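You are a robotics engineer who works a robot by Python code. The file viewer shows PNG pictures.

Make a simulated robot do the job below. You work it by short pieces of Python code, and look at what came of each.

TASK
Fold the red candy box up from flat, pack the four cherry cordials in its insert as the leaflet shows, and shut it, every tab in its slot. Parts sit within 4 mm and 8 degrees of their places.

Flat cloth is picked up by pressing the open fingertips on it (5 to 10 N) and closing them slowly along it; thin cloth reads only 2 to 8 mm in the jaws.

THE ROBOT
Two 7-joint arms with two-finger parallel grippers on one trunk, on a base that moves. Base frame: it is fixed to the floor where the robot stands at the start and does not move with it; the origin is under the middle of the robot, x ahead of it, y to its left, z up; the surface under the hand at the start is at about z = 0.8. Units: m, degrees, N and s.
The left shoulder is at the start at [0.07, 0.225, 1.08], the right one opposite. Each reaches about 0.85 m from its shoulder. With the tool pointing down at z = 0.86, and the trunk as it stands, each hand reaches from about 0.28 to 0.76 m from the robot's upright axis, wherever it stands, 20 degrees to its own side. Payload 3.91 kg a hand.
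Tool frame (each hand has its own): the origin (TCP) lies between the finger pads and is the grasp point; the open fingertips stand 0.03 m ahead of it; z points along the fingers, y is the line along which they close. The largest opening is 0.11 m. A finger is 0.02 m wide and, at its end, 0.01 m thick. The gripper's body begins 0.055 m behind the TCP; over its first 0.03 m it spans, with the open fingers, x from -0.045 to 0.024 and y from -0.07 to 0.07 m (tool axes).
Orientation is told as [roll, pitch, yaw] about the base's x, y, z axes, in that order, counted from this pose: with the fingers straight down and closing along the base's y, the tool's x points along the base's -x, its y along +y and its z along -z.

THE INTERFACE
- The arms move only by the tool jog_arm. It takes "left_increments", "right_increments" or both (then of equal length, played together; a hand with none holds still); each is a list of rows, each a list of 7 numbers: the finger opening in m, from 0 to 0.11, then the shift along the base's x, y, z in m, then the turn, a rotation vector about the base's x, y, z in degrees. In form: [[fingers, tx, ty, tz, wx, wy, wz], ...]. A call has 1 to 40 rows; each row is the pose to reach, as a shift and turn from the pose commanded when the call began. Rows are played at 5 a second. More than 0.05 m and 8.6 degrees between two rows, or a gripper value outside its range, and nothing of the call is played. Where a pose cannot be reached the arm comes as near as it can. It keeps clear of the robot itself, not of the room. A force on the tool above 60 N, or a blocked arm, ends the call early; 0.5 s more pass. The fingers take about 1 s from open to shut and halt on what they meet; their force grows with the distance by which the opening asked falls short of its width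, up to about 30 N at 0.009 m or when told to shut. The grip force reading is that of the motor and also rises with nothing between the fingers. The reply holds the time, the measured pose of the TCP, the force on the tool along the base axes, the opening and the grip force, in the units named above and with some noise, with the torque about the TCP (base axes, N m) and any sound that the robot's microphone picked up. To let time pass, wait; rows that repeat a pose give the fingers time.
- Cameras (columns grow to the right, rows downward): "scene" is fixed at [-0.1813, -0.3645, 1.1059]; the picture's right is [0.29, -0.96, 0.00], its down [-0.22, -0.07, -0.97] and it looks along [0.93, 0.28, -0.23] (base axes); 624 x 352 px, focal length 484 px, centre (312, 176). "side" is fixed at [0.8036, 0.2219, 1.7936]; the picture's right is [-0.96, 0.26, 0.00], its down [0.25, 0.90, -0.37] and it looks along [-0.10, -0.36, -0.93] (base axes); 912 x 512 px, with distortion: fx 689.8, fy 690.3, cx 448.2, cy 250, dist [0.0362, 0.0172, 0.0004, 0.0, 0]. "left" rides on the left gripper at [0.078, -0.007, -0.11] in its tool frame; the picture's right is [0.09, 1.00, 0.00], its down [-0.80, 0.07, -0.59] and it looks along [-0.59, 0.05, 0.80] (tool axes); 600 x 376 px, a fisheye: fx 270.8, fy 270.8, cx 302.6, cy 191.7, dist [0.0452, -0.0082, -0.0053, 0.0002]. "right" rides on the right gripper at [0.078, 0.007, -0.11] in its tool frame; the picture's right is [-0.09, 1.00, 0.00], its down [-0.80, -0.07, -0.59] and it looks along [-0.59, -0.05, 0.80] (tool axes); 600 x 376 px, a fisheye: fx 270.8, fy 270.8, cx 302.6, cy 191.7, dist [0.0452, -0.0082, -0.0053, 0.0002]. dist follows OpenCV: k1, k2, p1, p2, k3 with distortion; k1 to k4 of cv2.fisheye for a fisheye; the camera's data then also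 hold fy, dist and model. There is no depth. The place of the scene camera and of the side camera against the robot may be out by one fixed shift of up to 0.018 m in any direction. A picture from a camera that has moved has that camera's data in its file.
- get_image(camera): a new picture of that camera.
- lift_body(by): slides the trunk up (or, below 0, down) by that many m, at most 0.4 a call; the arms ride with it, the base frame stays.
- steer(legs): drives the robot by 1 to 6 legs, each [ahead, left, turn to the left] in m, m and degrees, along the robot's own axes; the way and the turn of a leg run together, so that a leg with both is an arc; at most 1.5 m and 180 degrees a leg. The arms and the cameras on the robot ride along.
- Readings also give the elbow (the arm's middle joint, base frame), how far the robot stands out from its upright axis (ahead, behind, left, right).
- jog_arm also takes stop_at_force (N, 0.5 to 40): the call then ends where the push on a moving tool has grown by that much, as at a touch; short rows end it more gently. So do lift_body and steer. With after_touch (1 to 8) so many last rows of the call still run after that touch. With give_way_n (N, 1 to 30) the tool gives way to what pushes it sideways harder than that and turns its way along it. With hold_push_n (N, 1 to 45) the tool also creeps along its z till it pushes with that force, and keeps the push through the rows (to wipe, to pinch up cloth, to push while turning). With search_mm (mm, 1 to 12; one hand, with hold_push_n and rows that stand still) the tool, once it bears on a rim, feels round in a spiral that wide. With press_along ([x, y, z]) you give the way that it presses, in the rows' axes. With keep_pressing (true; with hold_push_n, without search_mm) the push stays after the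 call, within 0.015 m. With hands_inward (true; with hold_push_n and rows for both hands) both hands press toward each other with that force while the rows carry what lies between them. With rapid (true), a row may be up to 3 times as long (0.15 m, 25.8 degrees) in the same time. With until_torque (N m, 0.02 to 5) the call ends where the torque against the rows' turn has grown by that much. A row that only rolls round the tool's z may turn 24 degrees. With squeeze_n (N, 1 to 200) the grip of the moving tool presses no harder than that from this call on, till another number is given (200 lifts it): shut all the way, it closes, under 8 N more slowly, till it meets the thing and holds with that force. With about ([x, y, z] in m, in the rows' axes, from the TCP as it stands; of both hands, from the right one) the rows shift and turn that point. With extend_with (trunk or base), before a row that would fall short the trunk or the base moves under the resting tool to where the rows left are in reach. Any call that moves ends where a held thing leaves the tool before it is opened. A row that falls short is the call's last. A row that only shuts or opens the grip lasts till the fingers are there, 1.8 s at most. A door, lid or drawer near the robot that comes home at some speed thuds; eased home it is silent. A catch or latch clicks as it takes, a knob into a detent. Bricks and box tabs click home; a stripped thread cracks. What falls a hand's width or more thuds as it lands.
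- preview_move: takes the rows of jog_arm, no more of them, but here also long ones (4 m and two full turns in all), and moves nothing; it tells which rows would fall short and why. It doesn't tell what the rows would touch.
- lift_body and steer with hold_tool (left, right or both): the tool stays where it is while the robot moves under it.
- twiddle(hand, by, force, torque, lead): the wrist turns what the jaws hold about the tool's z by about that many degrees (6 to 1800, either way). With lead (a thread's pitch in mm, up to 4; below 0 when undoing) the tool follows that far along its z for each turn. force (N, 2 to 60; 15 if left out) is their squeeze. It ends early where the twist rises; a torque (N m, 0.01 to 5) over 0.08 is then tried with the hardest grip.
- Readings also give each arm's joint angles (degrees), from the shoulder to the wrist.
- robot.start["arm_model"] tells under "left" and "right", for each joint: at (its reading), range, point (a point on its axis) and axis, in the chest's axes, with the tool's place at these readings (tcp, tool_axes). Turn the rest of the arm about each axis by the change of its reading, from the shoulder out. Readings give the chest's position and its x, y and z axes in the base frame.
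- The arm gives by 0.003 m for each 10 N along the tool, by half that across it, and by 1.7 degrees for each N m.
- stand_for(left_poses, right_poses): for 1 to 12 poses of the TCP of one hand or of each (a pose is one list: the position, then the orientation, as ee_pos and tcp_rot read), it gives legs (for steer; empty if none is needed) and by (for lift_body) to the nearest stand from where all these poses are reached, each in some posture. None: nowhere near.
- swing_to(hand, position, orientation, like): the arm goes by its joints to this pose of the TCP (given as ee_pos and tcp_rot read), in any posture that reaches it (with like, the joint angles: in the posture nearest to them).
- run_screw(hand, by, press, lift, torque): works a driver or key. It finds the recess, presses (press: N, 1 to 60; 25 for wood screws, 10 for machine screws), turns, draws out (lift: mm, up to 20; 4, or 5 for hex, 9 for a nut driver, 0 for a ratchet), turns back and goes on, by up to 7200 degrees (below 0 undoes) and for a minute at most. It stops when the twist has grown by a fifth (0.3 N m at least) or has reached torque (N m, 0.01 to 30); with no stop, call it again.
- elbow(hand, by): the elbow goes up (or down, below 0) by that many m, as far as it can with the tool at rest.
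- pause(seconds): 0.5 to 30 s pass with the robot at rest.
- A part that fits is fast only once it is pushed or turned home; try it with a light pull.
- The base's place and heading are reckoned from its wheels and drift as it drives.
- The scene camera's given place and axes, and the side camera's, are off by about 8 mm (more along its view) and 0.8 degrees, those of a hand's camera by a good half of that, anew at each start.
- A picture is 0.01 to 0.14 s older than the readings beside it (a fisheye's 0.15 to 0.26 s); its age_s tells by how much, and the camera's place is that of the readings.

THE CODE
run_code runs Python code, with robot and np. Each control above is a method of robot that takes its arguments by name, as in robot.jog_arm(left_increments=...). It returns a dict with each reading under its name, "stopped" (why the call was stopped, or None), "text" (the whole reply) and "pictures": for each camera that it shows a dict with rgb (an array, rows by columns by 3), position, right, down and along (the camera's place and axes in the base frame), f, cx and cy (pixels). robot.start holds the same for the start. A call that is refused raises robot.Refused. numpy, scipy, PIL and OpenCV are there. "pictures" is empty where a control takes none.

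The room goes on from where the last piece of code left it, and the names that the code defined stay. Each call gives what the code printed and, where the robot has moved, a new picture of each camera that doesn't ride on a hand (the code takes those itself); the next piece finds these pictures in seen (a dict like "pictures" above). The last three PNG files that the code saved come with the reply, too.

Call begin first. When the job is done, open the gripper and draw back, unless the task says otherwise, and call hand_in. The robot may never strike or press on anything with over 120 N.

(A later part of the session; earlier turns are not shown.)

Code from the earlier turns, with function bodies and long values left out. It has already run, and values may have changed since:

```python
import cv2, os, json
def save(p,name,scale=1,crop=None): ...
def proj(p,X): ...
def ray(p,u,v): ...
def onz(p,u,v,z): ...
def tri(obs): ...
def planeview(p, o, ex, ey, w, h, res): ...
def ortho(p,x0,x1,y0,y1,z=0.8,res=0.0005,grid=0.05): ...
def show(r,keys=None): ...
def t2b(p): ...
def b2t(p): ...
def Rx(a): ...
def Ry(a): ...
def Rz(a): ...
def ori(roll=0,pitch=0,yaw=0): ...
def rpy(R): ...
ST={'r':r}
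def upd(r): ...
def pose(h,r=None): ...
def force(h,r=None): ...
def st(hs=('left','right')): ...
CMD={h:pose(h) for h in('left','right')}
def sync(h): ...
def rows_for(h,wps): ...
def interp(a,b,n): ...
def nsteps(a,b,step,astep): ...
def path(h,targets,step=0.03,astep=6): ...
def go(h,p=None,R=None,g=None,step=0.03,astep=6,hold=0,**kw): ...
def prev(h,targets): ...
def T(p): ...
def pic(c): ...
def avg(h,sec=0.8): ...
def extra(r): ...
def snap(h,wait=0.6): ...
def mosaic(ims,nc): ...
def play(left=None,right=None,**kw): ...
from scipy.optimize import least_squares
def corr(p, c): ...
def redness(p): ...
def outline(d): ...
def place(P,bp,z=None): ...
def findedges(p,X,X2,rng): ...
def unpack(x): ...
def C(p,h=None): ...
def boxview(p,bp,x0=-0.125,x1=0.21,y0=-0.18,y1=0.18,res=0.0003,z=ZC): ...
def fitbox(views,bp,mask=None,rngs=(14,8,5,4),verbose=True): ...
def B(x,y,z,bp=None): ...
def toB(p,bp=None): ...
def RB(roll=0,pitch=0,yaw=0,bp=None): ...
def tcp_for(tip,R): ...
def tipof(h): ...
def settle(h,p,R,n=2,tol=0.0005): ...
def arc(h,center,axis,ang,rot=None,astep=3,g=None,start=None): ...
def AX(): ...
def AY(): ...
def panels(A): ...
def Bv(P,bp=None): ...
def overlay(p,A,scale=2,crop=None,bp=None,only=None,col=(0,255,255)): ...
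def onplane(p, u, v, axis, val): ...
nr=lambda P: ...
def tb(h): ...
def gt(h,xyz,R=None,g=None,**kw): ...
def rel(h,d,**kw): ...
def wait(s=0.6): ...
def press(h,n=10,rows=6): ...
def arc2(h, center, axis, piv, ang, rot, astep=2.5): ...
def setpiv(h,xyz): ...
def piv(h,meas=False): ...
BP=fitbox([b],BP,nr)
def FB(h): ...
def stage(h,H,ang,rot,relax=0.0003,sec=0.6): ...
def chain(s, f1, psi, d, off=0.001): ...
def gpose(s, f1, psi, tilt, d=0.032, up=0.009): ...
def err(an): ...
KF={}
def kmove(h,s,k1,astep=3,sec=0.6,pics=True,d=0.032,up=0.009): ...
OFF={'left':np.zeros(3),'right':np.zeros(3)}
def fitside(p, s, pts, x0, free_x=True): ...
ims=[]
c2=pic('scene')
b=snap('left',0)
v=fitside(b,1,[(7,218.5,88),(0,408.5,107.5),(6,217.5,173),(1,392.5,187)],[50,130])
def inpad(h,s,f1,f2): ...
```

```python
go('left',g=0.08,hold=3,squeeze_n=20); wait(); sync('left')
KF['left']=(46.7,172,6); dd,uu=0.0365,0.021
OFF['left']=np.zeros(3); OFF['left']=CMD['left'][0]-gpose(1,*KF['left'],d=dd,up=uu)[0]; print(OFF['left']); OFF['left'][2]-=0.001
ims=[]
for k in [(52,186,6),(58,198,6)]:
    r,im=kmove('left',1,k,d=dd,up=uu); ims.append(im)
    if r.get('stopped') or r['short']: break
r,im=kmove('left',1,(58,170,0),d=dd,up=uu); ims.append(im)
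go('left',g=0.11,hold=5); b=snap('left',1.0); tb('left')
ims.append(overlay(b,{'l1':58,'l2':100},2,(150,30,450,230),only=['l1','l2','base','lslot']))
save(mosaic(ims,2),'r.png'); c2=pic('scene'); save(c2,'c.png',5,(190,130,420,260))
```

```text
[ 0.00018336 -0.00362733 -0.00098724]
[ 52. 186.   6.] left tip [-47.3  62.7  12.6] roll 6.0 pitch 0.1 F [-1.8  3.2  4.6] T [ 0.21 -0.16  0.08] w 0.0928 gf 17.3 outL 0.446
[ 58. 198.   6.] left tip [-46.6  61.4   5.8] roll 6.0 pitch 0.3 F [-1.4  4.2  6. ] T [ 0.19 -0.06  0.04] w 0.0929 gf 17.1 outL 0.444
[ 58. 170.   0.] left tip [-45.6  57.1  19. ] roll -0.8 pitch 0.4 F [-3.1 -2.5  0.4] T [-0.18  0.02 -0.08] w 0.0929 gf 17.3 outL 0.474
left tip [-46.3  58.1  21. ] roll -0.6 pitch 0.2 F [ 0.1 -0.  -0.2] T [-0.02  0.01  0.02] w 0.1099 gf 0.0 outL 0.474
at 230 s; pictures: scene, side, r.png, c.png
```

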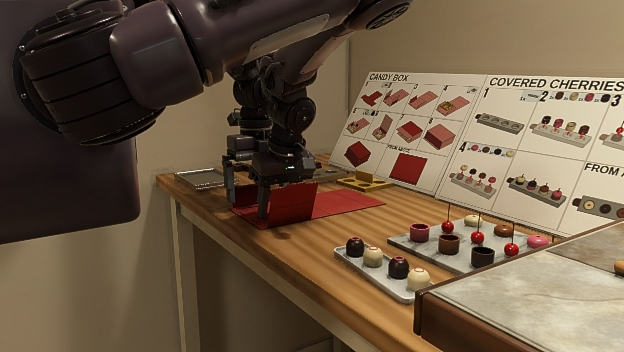

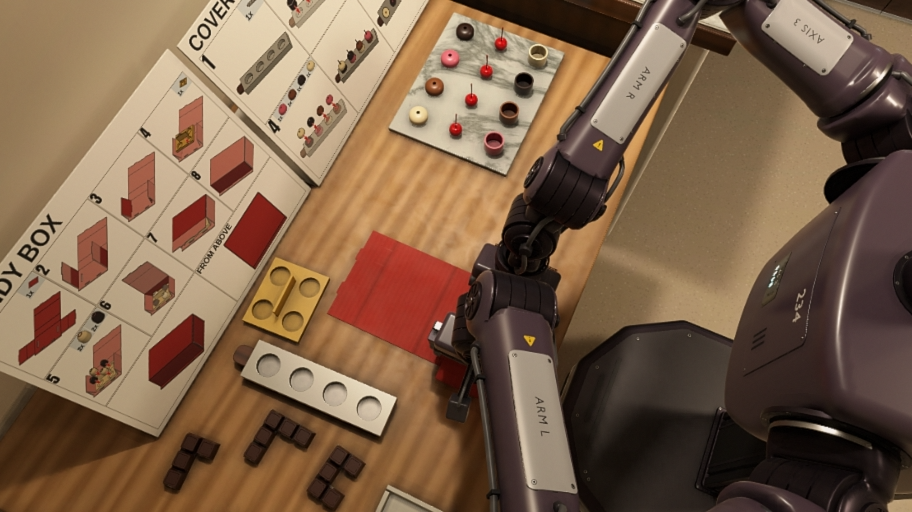

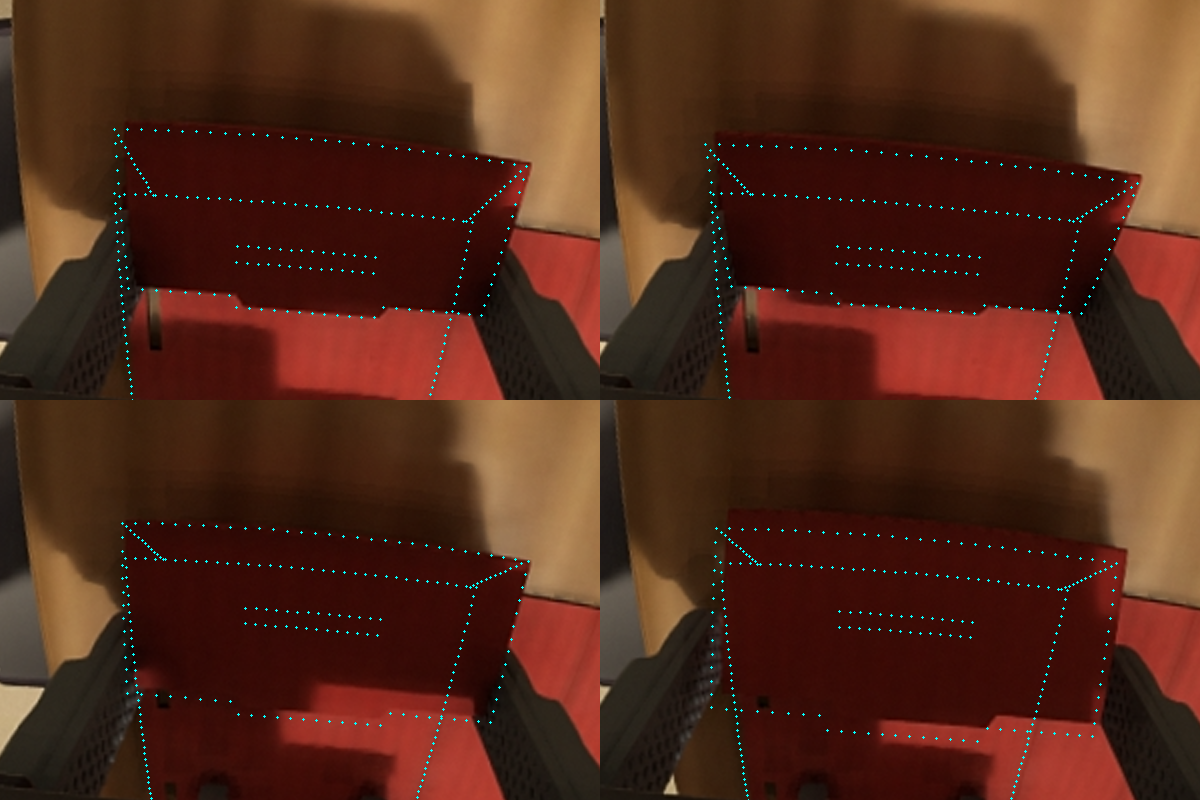

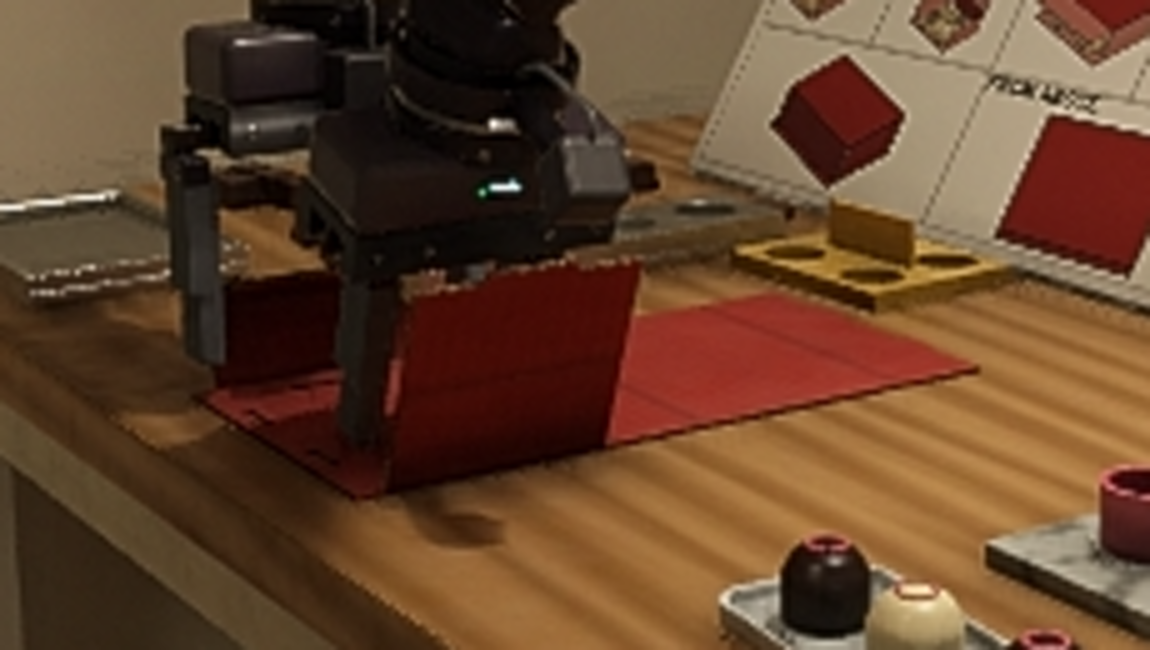

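```python
sync('left'); sync('right')
play(left=path('left',[(tcp_for(B(-0.0468,0.075,0.075),RB(0,0,-90)),RB(0,0,-90)),(tcp_for(B(-0.0468,0.11,0.085),RB(0,0,-90)),RB(0,0,-90))],step=0.015))
rel('right',(0,0,0.008),step=0.004); Rr=RB(18,0,90)
gt('right',(-0.047,-0.038,0.012),Rr,step=0.01); gt('right',(-0.047,-0.038,0.0),Rr,step=0.0015,stop_at_force=3); press('right',15); tb('right')
Rl=RB(0,0,-180)
play(left=path('left',[(None,RB(0,0,-135)),(tcp_for(B(-0.0468,0.09,0.075),Rl),Rl)]))
b=snap('left'); tb('left'); st()
lid=lambda P:(np.abs(P[:,1])<0.078)
fitbox([b],BP,lid)
save(overlay(b,{'l1':54,'l2':105,'r1':71},2,(0,0,600,260)),'r.png')
```

```text
STOPPED: stopped in row 2 (right hand): the force on the tool changed by as much as was asked; the commanded pose now l
right tip [-47.8 -37.8   5.7] roll 18.2 pitch 0.1 F [-1.7 -0.8 13.9] T [-0.04  0.06 -0.09] w 0.0494 gf 0.1 outL 0.506
left tip [-48.1  88.8  75.9] roll -0.0 pitch -0.1 F [ 0.2 -1.  -0.1] T [-0.   -0.01  0.01] w 0.1099 gf 0.0 outL 0.489
left p [0.535  0.5022 0.9064] rpy [0.000e+00 1.000e-01 1.789e+02] F [ 0.2 -1.  -0.1] T [-0.   -0.01  0.01] w 0.1099 gf 0.0 elb [0.35 0.72 1.25] q [138, 41, -130, 118, -68, 27, -21]
right p [0.5339 0.3663 0.8347] rpy [  0.  -18.2  89.7] F [-1.1 -1.  13.8] T [-0.    0.06  0.  ] w 0.0494 gf 0.1 elb [0.46 0.02 1.19] q [112, 15, -114, 105, -48, 15, 94]
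box [0.5967 0.4099] -1.24 n 9 med 0.04
at 240 s; pictures: scene, side, r.png
```

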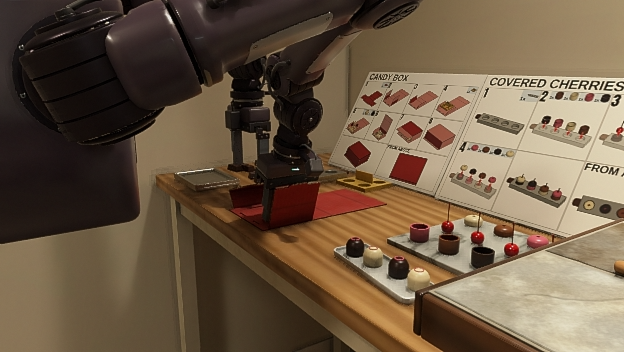

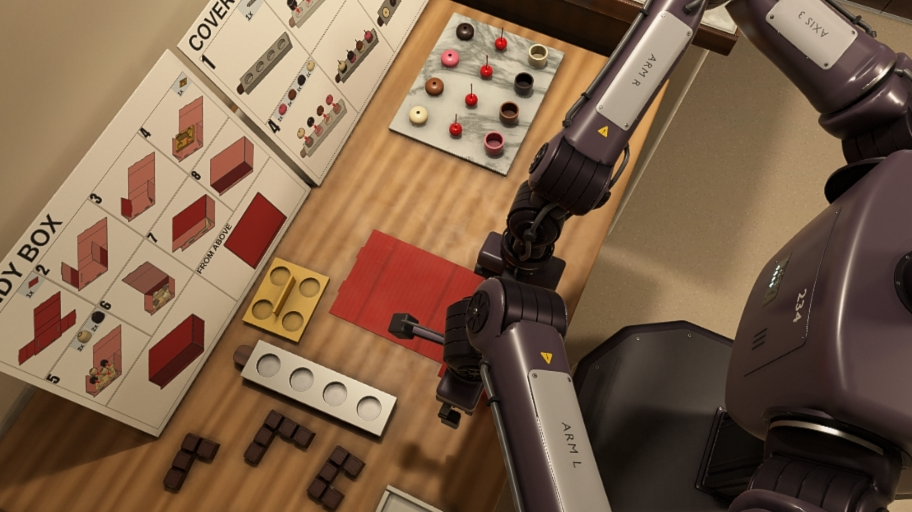

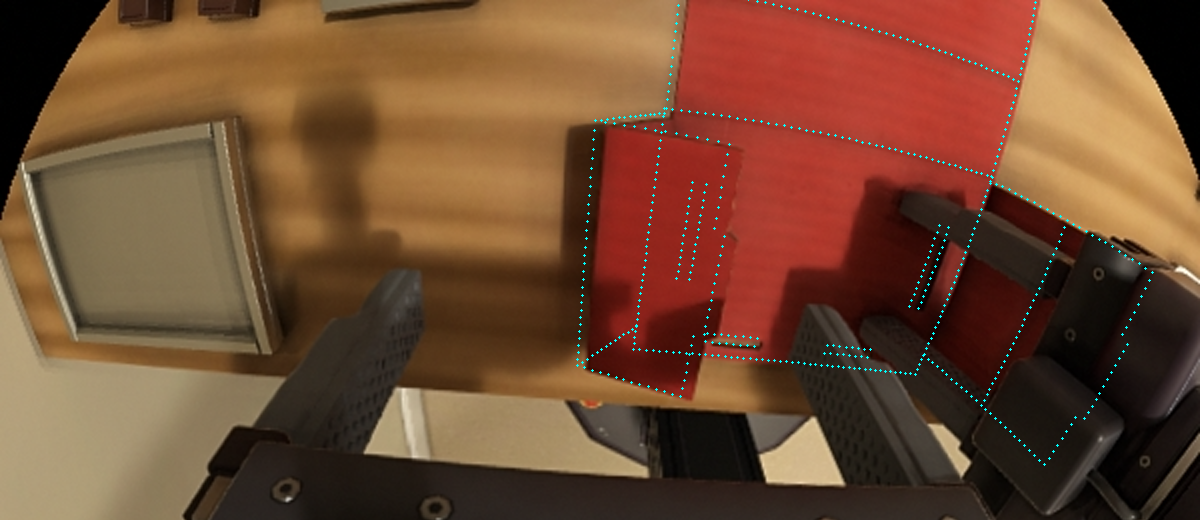

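```python
def zoom(p,crop,scale=4,gamma=0.6,ticks=20):
    im=p['rgb'] if isinstance(p,dict) else p
    im=(255*(im[crop[1]:crop[3],crop[0]:crop[2]]/255.)**gamma).astype(np.uint8)
    im=cv2.resize(np.ascontiguousarray(im),None,fx=scale,fy=scale,interpolation=cv2.INTER_CUBIC)
    return im
def Z(u,v,crop,scale): return ((u+0.5)/scale-0.5+crop[0],(v+0.5)/scale-0.5+crop[1])
cr=(270,0,560,220); save(zoom(b,cr,4),'z.png')
```

```text
at 240 s; pictures: z.png
```

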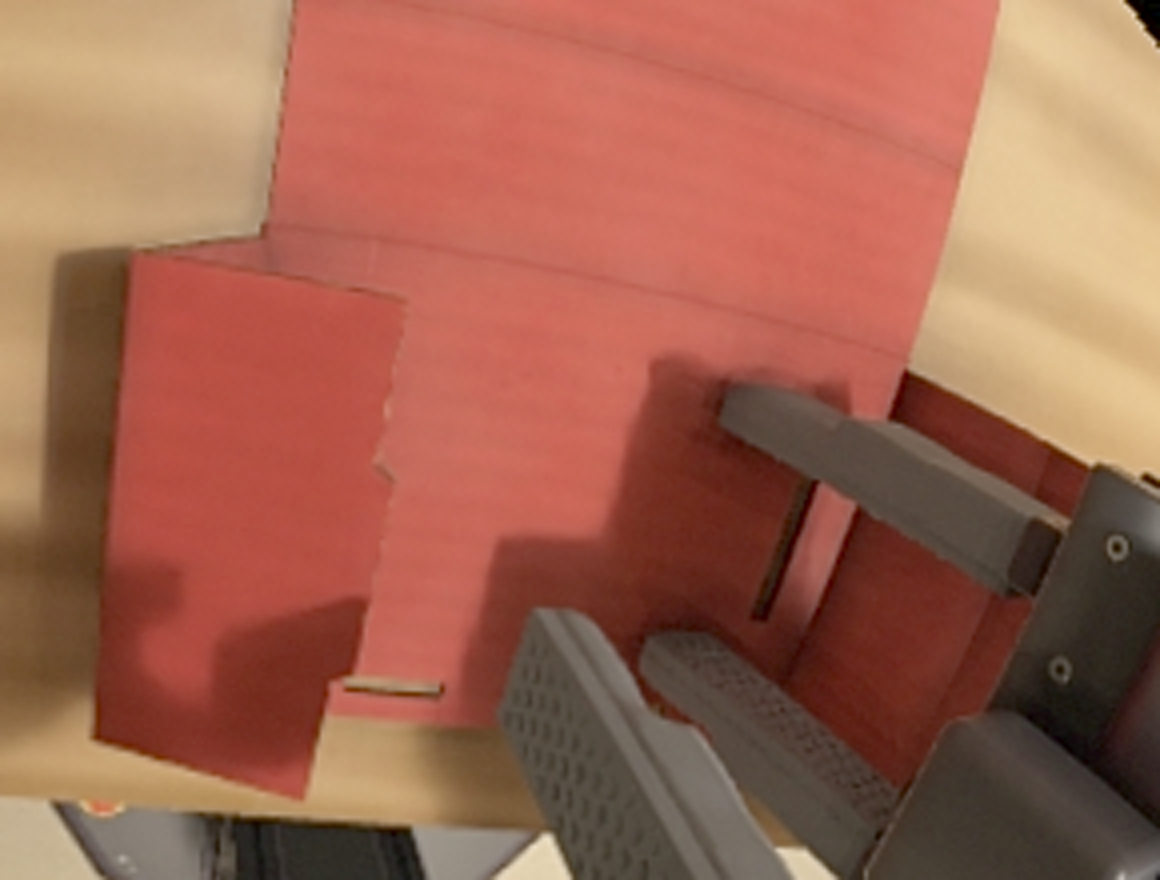

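```python
def fitpts(obs,A,free,bp=None,fitpose=True):
    bp=np.array(BP if bp is None else bp,float)
    def un(v):
        A2=dict(A); A2.update(dict(zip(free,v[3:]))); return bp+(v[:3]*[.001,.001,np.pi/180] if fitpose else 0),A2
    def f(v):
        b2,A2=un(v); P=panels(A2); o=[]
        for p,n,i,(u,w) in obs:
            q=C(p) if 'hand' in p else p
            o.append(proj(q,Bv(P[n][i] if isinstance(n,str) else np.array(n),b2))-[u,w])
        return np.concatenate(o+[v[:3]*0.03])
    o=least_squares(f,[0,0,0]+[A.get(k,0) for k in free],loss='soft_l1'); b2,A2=un(o.x)
    print('dpose',np.round(o.x[:3],1),{k:round(float(v),1) for k,v in A2.items()},'res',np.round(o.fun[:-3],1)); return b2,A2
z=lambda u,v:Z(u,v,cr,4)
bp2,A=fitpts([(b,'l1',0,z(264,234)),(b,'r1',0,z(905,369)),(b,'b',2,z(962,170)),(b,'lfslot',0,z(444,683)),(b,'lfslot',2,z(343,693)),(b,'rslot',3,z(750,618)),
   (b,'l2',0,z(134,250)),(b,'l2',1,z(404,299)),(b,'l2',6,z(304,799)),(b,'l2',7,z(94,738))],{'l1':54,'l2':105,'r1':71},['l1','l2'])
BP=bp2; print(BP)
def straddle(s,yin,yout,z,tilt=0,x=-0.0468):
    # yin,yout: |y| of the inner and outer pad's tip edge; returns tcp,R,opening
    R=RB(s*tilt,0,-180*s)
    return tcp_for(B(x,s*(yin+yout)/2,z),R),R,(yout-yin)/np.cos(np.radians(tilt))
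for d in(0,0.03,0.035,0.0425): print(d,np.round(chain(1,A['l1'],A['l1']+A['l2'],d,0.002)*1000,1))
```

```text
dpose [-1.1 -2.9  0.1] {'l1': 55.5, 'l2': 104.9, 'r1': 71.0} res [-0.4  0.1  1.1 -0.1  0.8  0.1  0.3 -0.4 -0.2 -1.  -0.6  0.1  0.1  0.4
  0.1  0.  -0.3 -0.1 -0.   0.4]
[ 0.58093918  0.4098694  -0.00991186]
0 [-46.8  98.9  38.5]
0.03 [-46.8  70.7  48.6]
0.035 [-46.8  66.   50.3]
0.0425 [-46.8  58.9  52.8]
at 240 s; pictures: none, as the robot has not moved
```

```python
def spose(s,f1,psi,e=0.035,gap=0.0):
    c=chain(1,f1,psi,e,0.002); a1=np.radians(f1)
    yout=0.0745+0.042*np.cos(a1)+0.002*np.sin(a1)+gap
    return straddle(s,c[1],yout,c[2]),c,yout
sync('left'); w0=0.039
def sp2(s,f1,psi,w,e=0.035):
    c=chain(1,f1,psi,e,0.002); return straddle(s,c[1],c[1]+w,c[2])
p,R,w=straddle(1,0.066,0.066+w0,0.064); go('left',p,R,w0,step=0.01,hold=5); settle('left',p,R); tb('left')
ims=[]
for seg in([(55.5,160),(55,170),(55,178),(55,186)],[(55,192),(55.5,198),(56,203)]):
    play(left=path('left',[sp2(1,a,b_,w0) for a,b_ in seg],step=0.002)); b=snap('left'); tb('left')
    ims.append(overlay(b,{'l1':seg[-1][0],'l2':seg[-1][1]-seg[-1][0]},3,(200,40,400,240),only=['l1','l2','base','lslot']))
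save(mosaic(ims,2),'r.png')
```

```text
left tip [-48.   85.3  63.6] roll -0.1 pitch 0.1 F [-0.7 -0.4  0.7] T [-0.02 -0.01  0.02] w 0.039 gf 0.1 outL 0.486
left tip [-47.   82.2  35. ] roll -0.1 pitch 0.1 F [ 0.1 -0.   0.3] T [-0.04 -0.03  0.03] w 0.039 gf 0.0 outL 0.489
left tip [-48.5  84.6  24.2] roll -0.1 pitch 0.1 F [1.  0.6 1. ] T [ 0.   -0.06  0.01] w 0.039 gf 0.0 outL 0.49
at 250 s; pictures: scene, side, r.png
```

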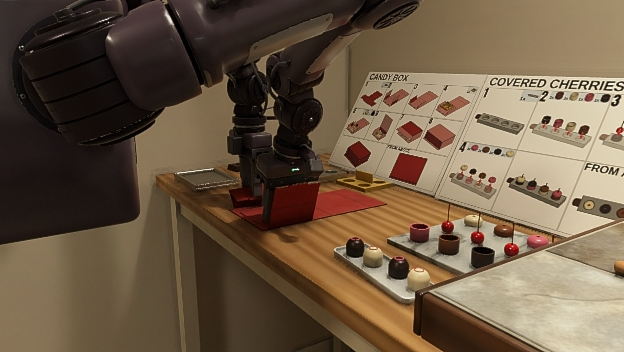

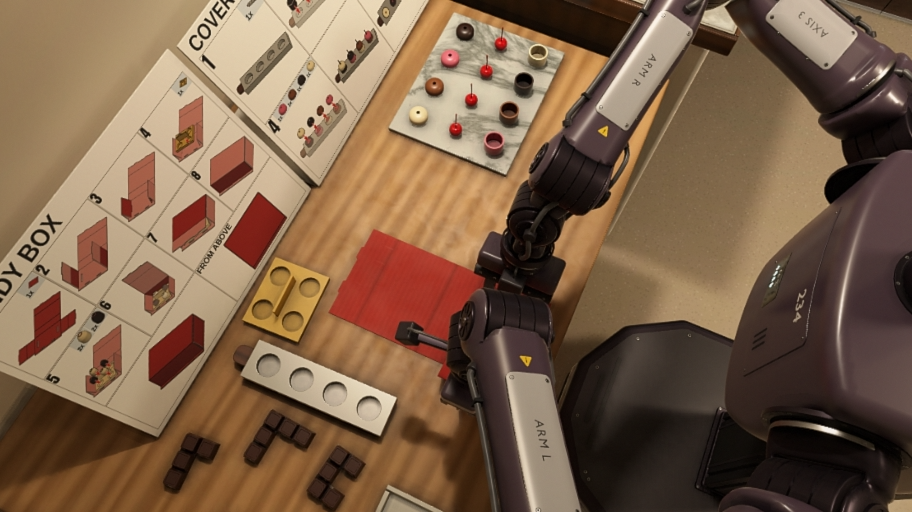

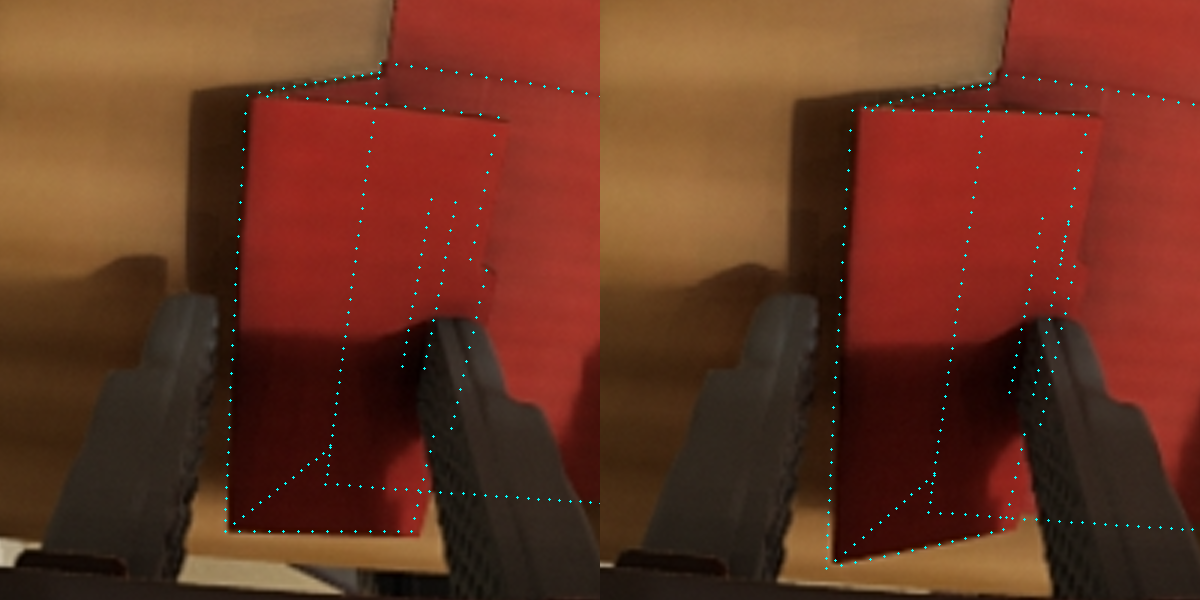

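```python
def sstep(h,s,f1,psi,e=0.035,dy=-0.001,dz=0):
    (p,R,w),c,yo=spose(s,f1,psi,e); p=p+AY()*s*dy+[0,0,dz]
    r=play(**{h:interp((CMD[h][0],CMD[h][1],w),(p,R,w),3)+[(p,R,w)]*2}); b=snap(h); print((f1,psi),'w',round(w,4),end=' '); tb(h)
    nm='l' if s>0 else 'r'
    return overlay(b,{nm+'1':f1,nm+'2':psi-f1},3,(235,40,385,240),only=[nm+'1',nm+'2','base',nm+'slot'])
ims=[sstep('left',1,*k) for k in[(60,208),(69,220),(77,231),(84,241)]]
tb('right'); save(mosaic(ims,2),'r.png')
```

```text
(60, 208) w 0.0336 left tip [-47.9  79.2  24.6] roll -0.2 pitch 0.1 F [ 1.1 -0.4  2.3] T [-0.04  0.    0.04] w 0.034 gf 0.0 outL 0.487
(69, 220) w 0.03 left tip [-47.9  75.4  20.6] roll -0.4 pitch 0.1 F [0.  0.1 2.4] T [-0.   -0.01 -0.02] w 0.0299 gf 0.5 outL 0.484
(77, 231) w 0.0255 left tip [-47.3  72.4  17.5] roll -0.3 pitch -0.1 F [0.6 0.7 1.9] T [-0.04  0.    0.01] w 0.0256 gf 1.3 outL 0.482
(84, 241) w 0.0207 left tip [-48.2  68.8  13.9] roll -0.1 pitch 0.3 F [ 0.2 -0.1  2.7] T [-0.04 -0.05 -0.01] w 0.0208 gf 1.3 outL 0.478
right tip [-46.5 -34.7   5.7] roll 18.2 pitch 0.1 F [-1.4  0.5 15.5] T [-0.03  0.12  0.02] w 0.0494 gf 0.0 outL 0.478
at 258 s; pictures: scene, side, r.png
```

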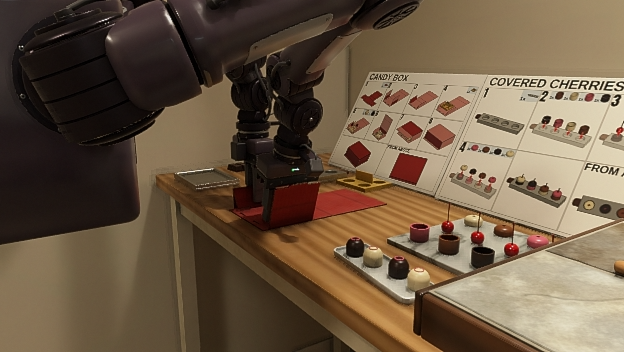

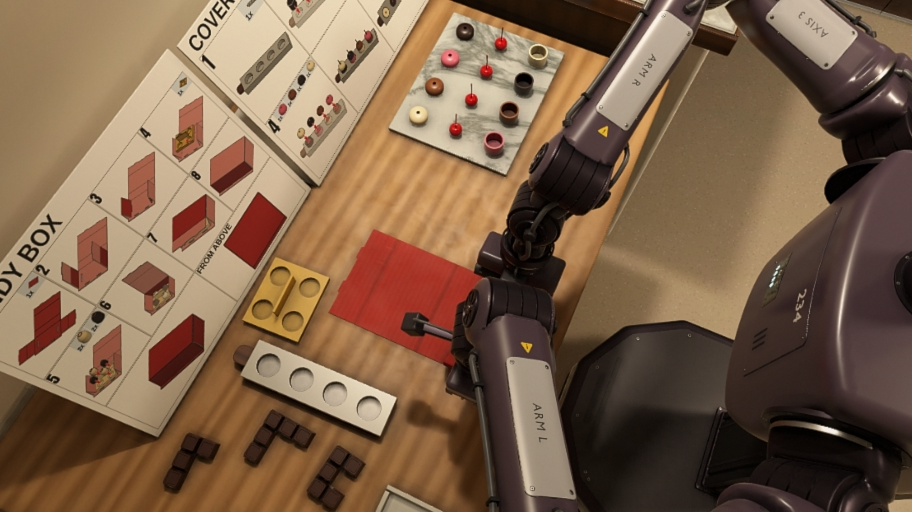

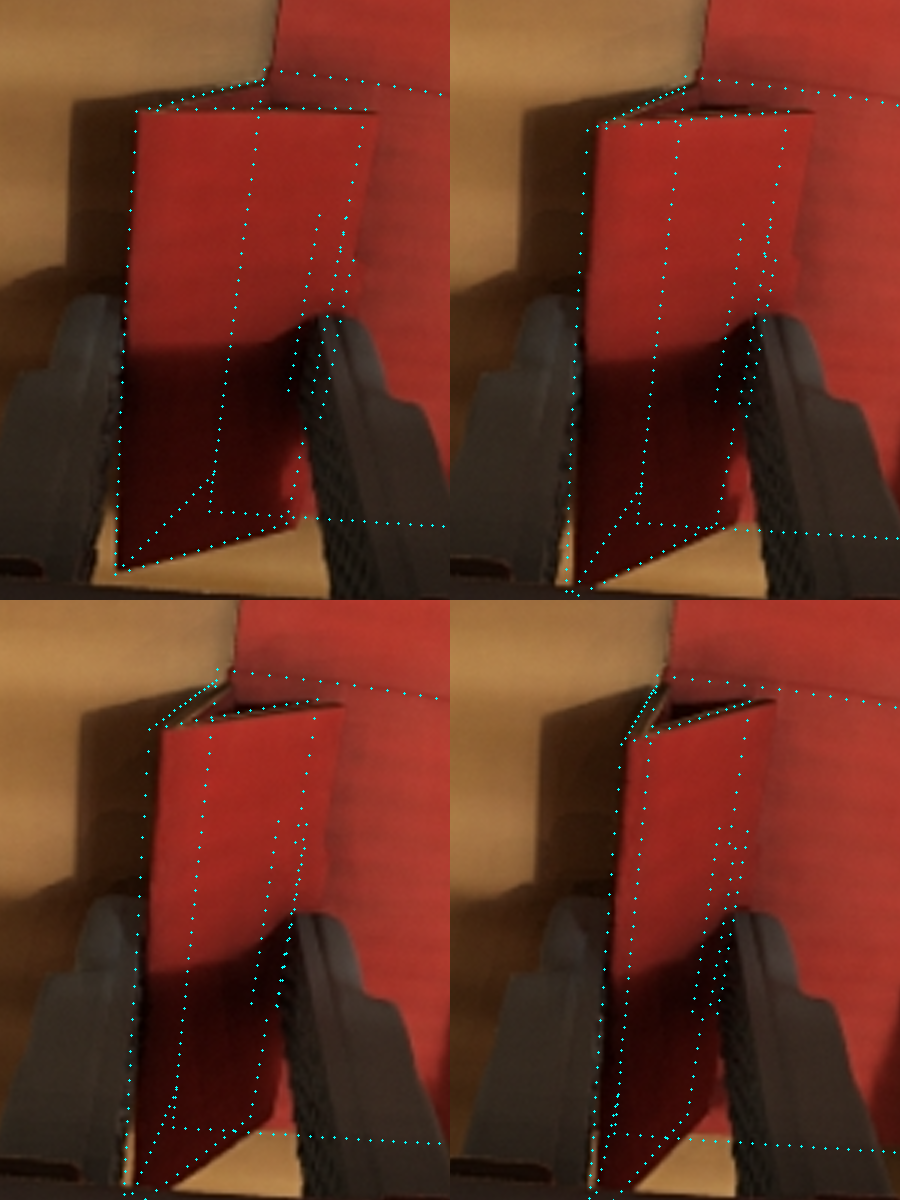

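```python
ims=[sstep('left',1,89,249,dy=-0.0012)]
print(ST['r']['text'][-300:])
save(mosaic(ims,1),'r.png')
```

```text
>> heard: click
(89, 249) w 0.0164 left tip [-47.9  67.4  13.7] roll -0.2 pitch 0.3 F [-1.5  1.6  3.9] T [-0.02 -0.03  0.01] w 0.0166 gf 1.9 outL 0.478
ght_elbow: [0.3603, -0.2763, 1.1846]
trunk travel left (down, up): [-0.577, 0.363]
robot x, y, heading: [0.2828, 0.1652, -40.3]
stands out: [0.529, 0.265, 0.478, 0.35]
chest position: [0.2814, 0.1638, 1.0825]
chest axes: [[0.7654, -0.6435, -0.0021], [0.6435, 0.7654, -0.0006], [0.0021, -0.0009, 1.0]]
at 260 s; pictures: scene, side, r.png
```

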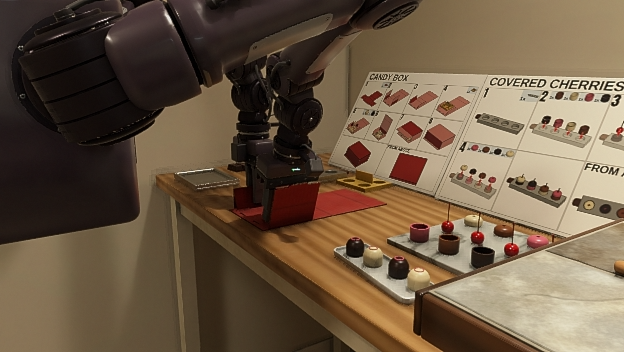

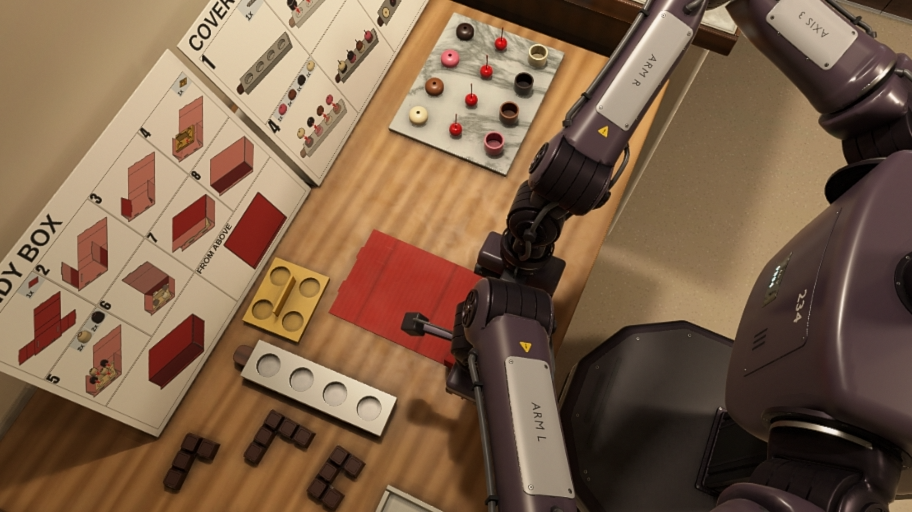

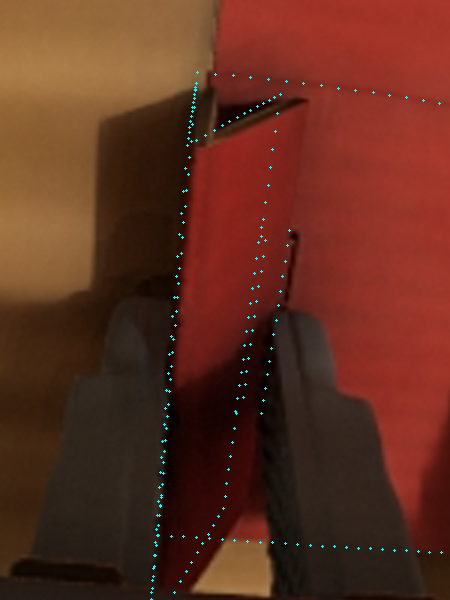

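```python
go('left',g=0.04,hold=4); b0=snap('left'); tb('left')
gt('left',(-0.0468,0.068,0.075),step=0.015); b=snap('left')
A={'l1':90,'l2':158,'r1':71}
save(np.hstack([zoom(b0,(220,20,420,240),3),zoom(b,(220,20,420,240),3)]),'r.png'); c2=pic('scene'); save(c2,'c.png',5,(190,130,420,260))
```

```text
left tip [-47.7  67.   10.9] roll -0.2 pitch 0.4 F [-0.3 -0.3 -0.3] T [-0.01 -0.02  0.  ] w 0.0397 gf 0.1 outL 0.478
at 264 s; pictures: scene, side, r.png, c.png
```

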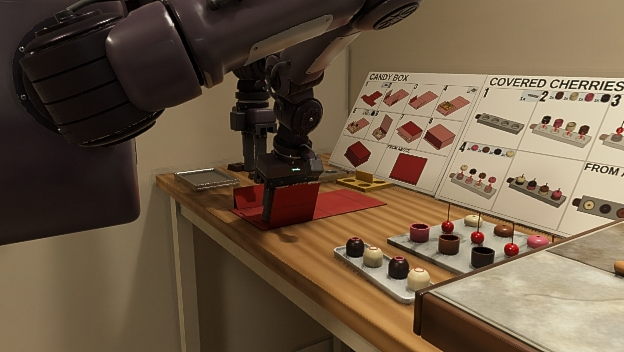

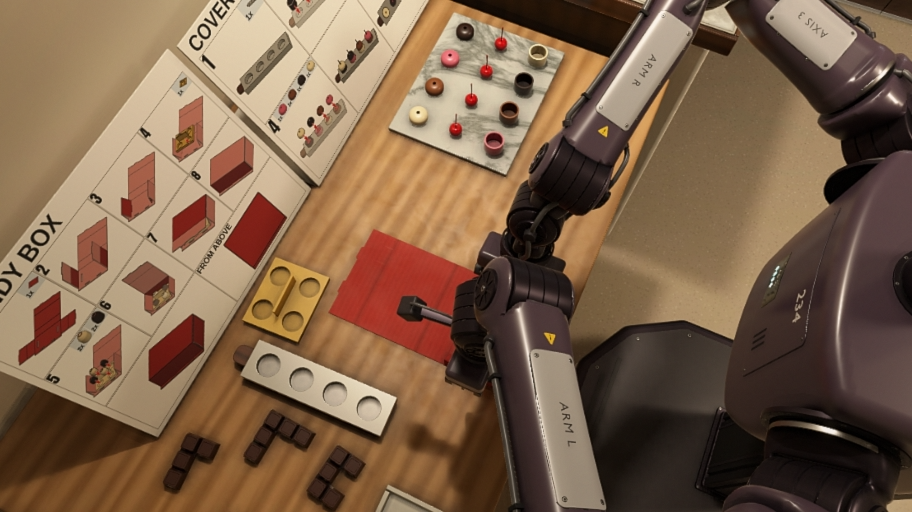

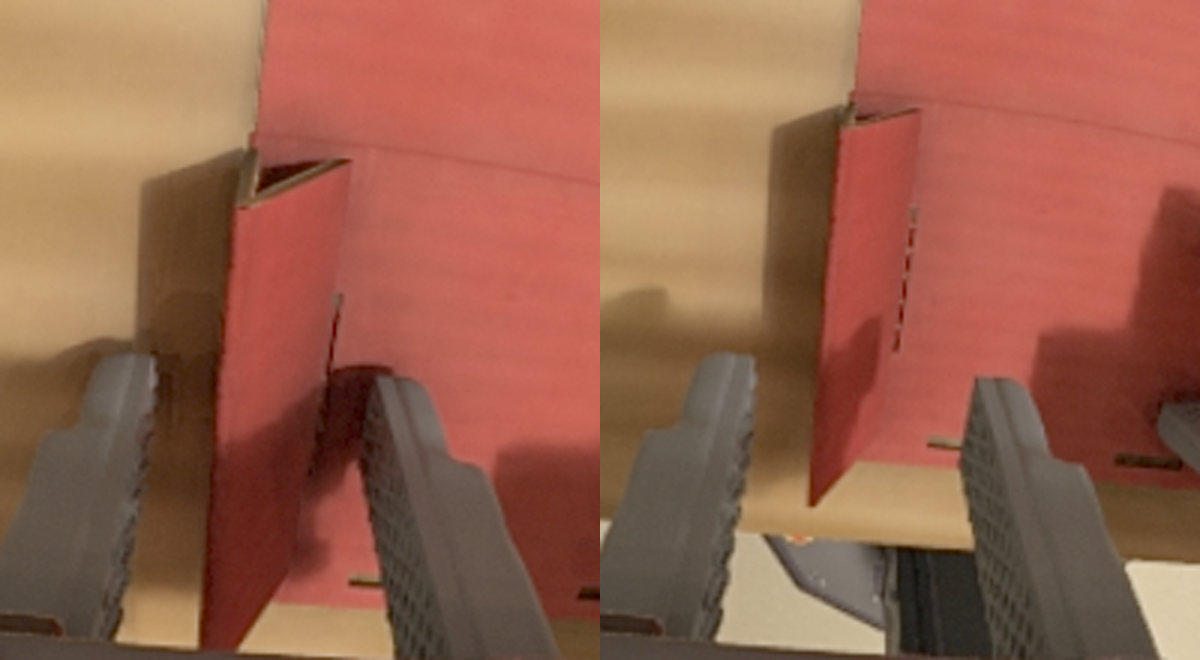

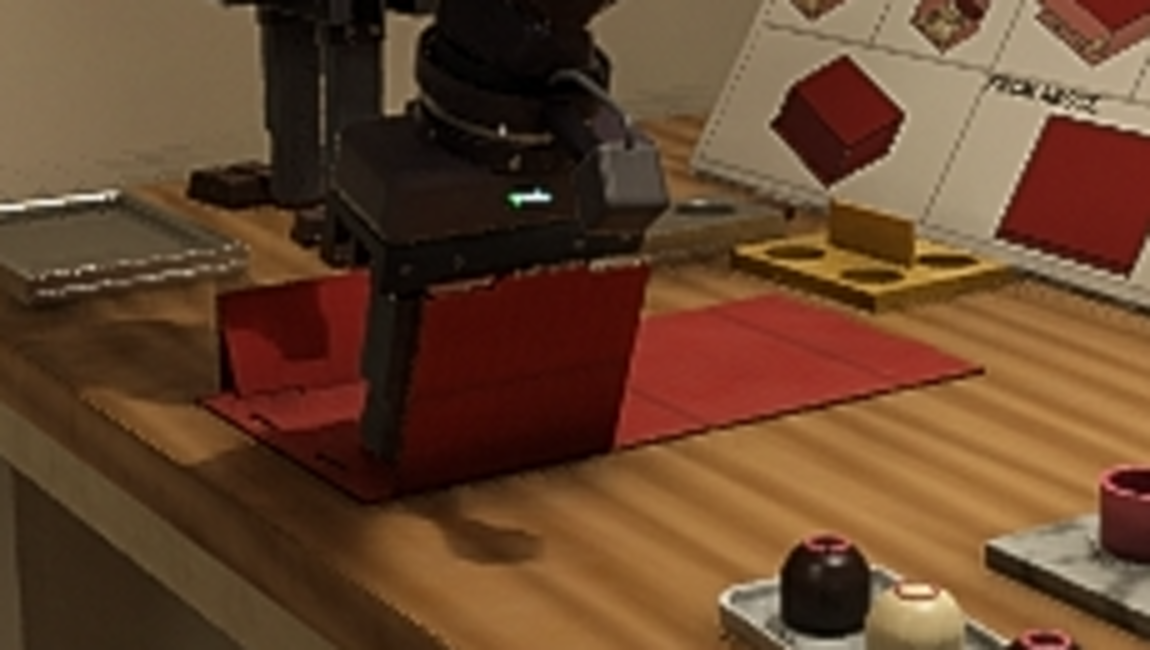

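```python
sync('left'); sync('right')
rel('right',(0,0,0.01),step=0.005)
play(right=path('right',[(tcp_for(B(-0.047,-0.035,0.11),RB(18,0,90)),None),(tcp_for(B(-0.047,-0.085,0.115),RB(15,0,90)),RB(15,0,90),0.11)],step=0.02),
     left=path('left',[(tcp_for(B(-0.047,0.10,0.09),RB(0,0,-180)),None),(None,RB(0,0,-135)),(None,RB(0,0,-90),0.05)]))
r=upd(robot.steer(legs=[[0,0.025,0]],hold_tool='both')); extra(r); print(b2t(r['robot x, y, heading'][:2]+[0]),r['stands out']); sync('left'); sync('right')
Rl=RB(-18,0,-90)
gt('left',(-0.047,0.033,0.07),Rl,step=0.02); gt('left',(-0.047,0.033,0.013),Rl,step=0.015); gt('left',(-0.047,0.033,0.0),Rl,step=0.0015,stop_at_force=3); press('left',15); tb('left')
a=snap('right'); b=snap('left',0)
lidr=lambda P:(np.abs(P[:,1])<0.078)
fitbox([a],BP,lidr); fitbox([b],BP,lidr)
save(np.vstack([overlay(a,A,2,(0,0,600,240)),overlay(b,A,2,(0,0,600,240))]),'r.png')
```

```text
[0.11444263 0.33126316 0.        ] [0.494, 0.265, 0.483, 0.416]
STOPPED: stopped in row 6 (left hand): the force on the tool changed by as much as was asked; the commanded pose now li
left tip [-46.9  31.9   5.3] roll -18.0 pitch -0.2 F [-3.7  2.2 14.3] T [0.08 0.09 0.03] w 0.0492 gf 0.2 outL 0.509
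box [0.5819 0.409 ] -0.39 n 31 med 0.16
box [0.5821 0.4097] -0.61 n 16 med 0.04
at 277 s; pictures: scene, side, r.png
```

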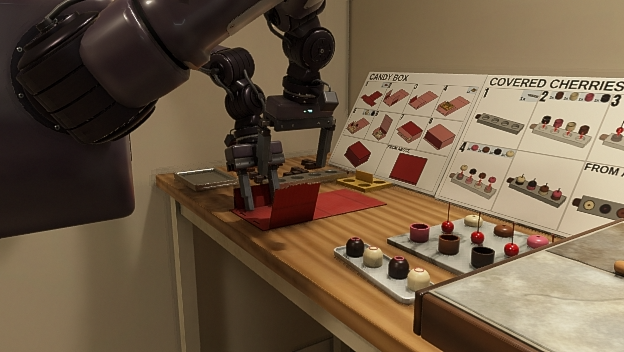

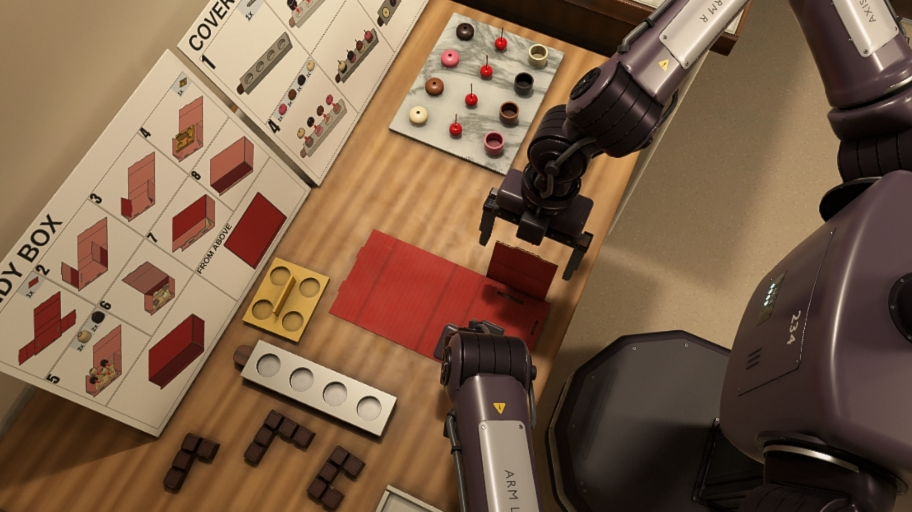

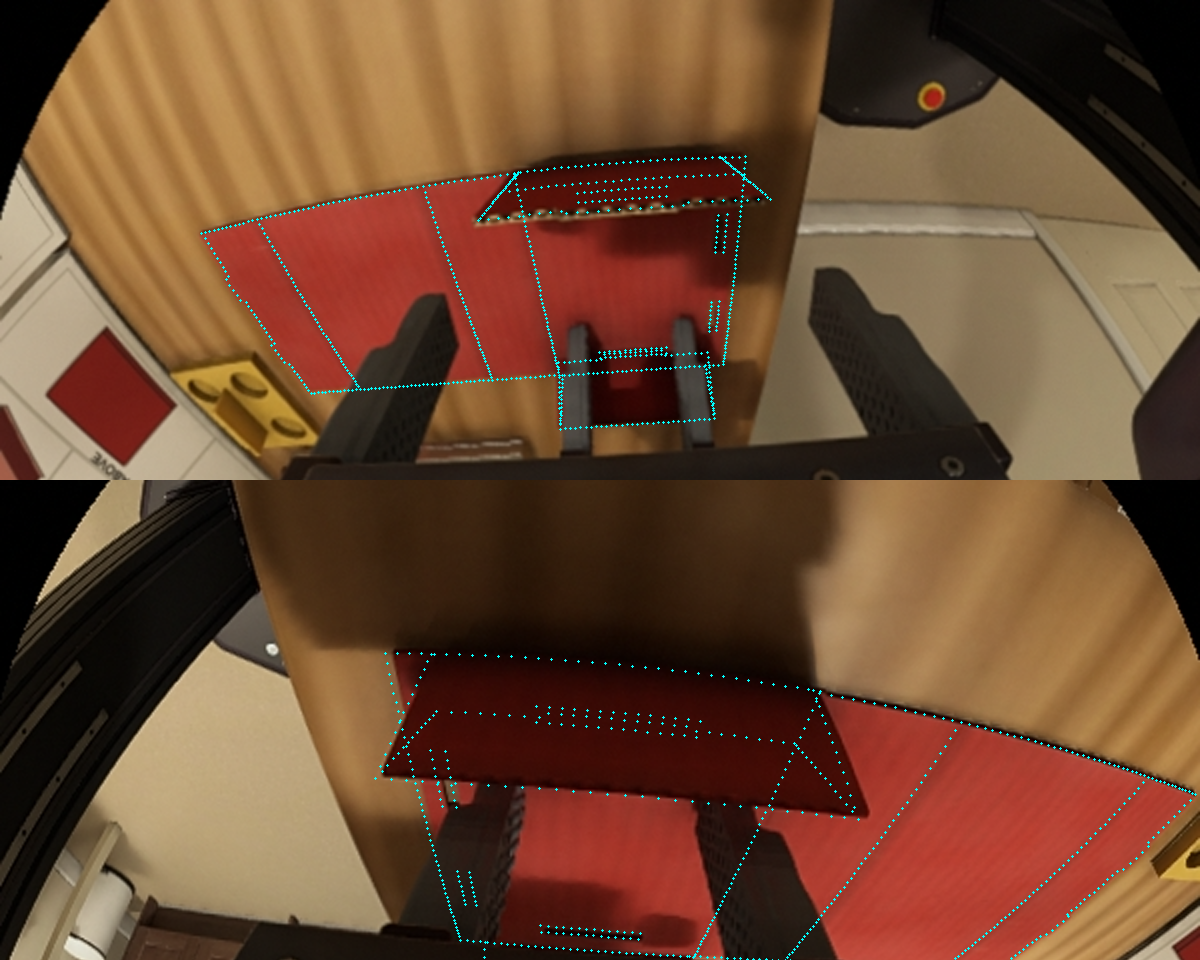

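```python
BP=fitbox([a,b],BP,lidr); sync('right')
p,R=gpose(-1,72,72,-33)
play(right=path('right',[(p-R[:,2]*0.04,R),(p,R)],step=0.012,astep=4)); settle('right',p,R); tb('right')
a=snap('right',0); ims=[overlay(a,{'r1':72},2,(150,30,450,230),only=['r1','r2','base'])]
go('right',g=0.08,hold=5,squeeze_n=18); wait(); tb('right')
KF['right']=(72,72,-33); OFF['right']=np.zeros(3)
for k in [(62,90,-15),(53,108,3),(48,121,16)]:
    r,im=kmove('right',-1,k); ims.append(im)
    if r.get('stopped') or r['short']: break
tb('left'); save(mosaic(ims,2),'r.png'); c2=pic('scene'); save(c2,'c.png',5,(190,130,420,260))
```

```text
box [0.5822 0.4093] -0.47 n 44 med 0.11
right tip [-45.6 -93.4  63.3] roll 33.4 pitch -0.3 F [-0.7 -0.5  0.7] T [ 0.01 -0.02  0.  ] w 0.1098 gf 0.0 outL 0.509
right tip [-46.6 -93.2  63.5] roll 33.3 pitch -0.1 F [-2.   0.1 -0.2] T [-0.08 -0.04  0.08] w 0.0928 gf 16.9 outL 0.509
[ 62.  90. -15.] right tip [-47.3 -92.7  62.7] roll 15.7 pitch -0.4 F [0.6 2.6 1.6] T [ 0.23  0.12 -0.05] w 0.0928 gf 16.0 outL 0.509
[ 53. 108.   3.] right tip [-46.9 -90.9  59.1] roll -2.4 pitch -0.4 F [-0.4 -0.2  7.1] T [ 0.05  0.05 -0.18] w 0.0928 gf 15.9 outL 0.509
[ 48. 121.  16.] right tip [-46.  -89.   55.1] roll -15.9 pitch -0.3 F [-0.8 -1.4  5.7] T [-0.09  0.08 -0.16] w 0.0928 gf 15.8 outL 0.509
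left tip [-47.9  32.2   5.3] roll -18.2 pitch -0.1 F [-0.2  0.2 14.5] T [0.01 0.11 0.04] w 0.0492 gf 0.1 outL 0.509
at 291 s; pictures: scene, side, r.png, c.png
```

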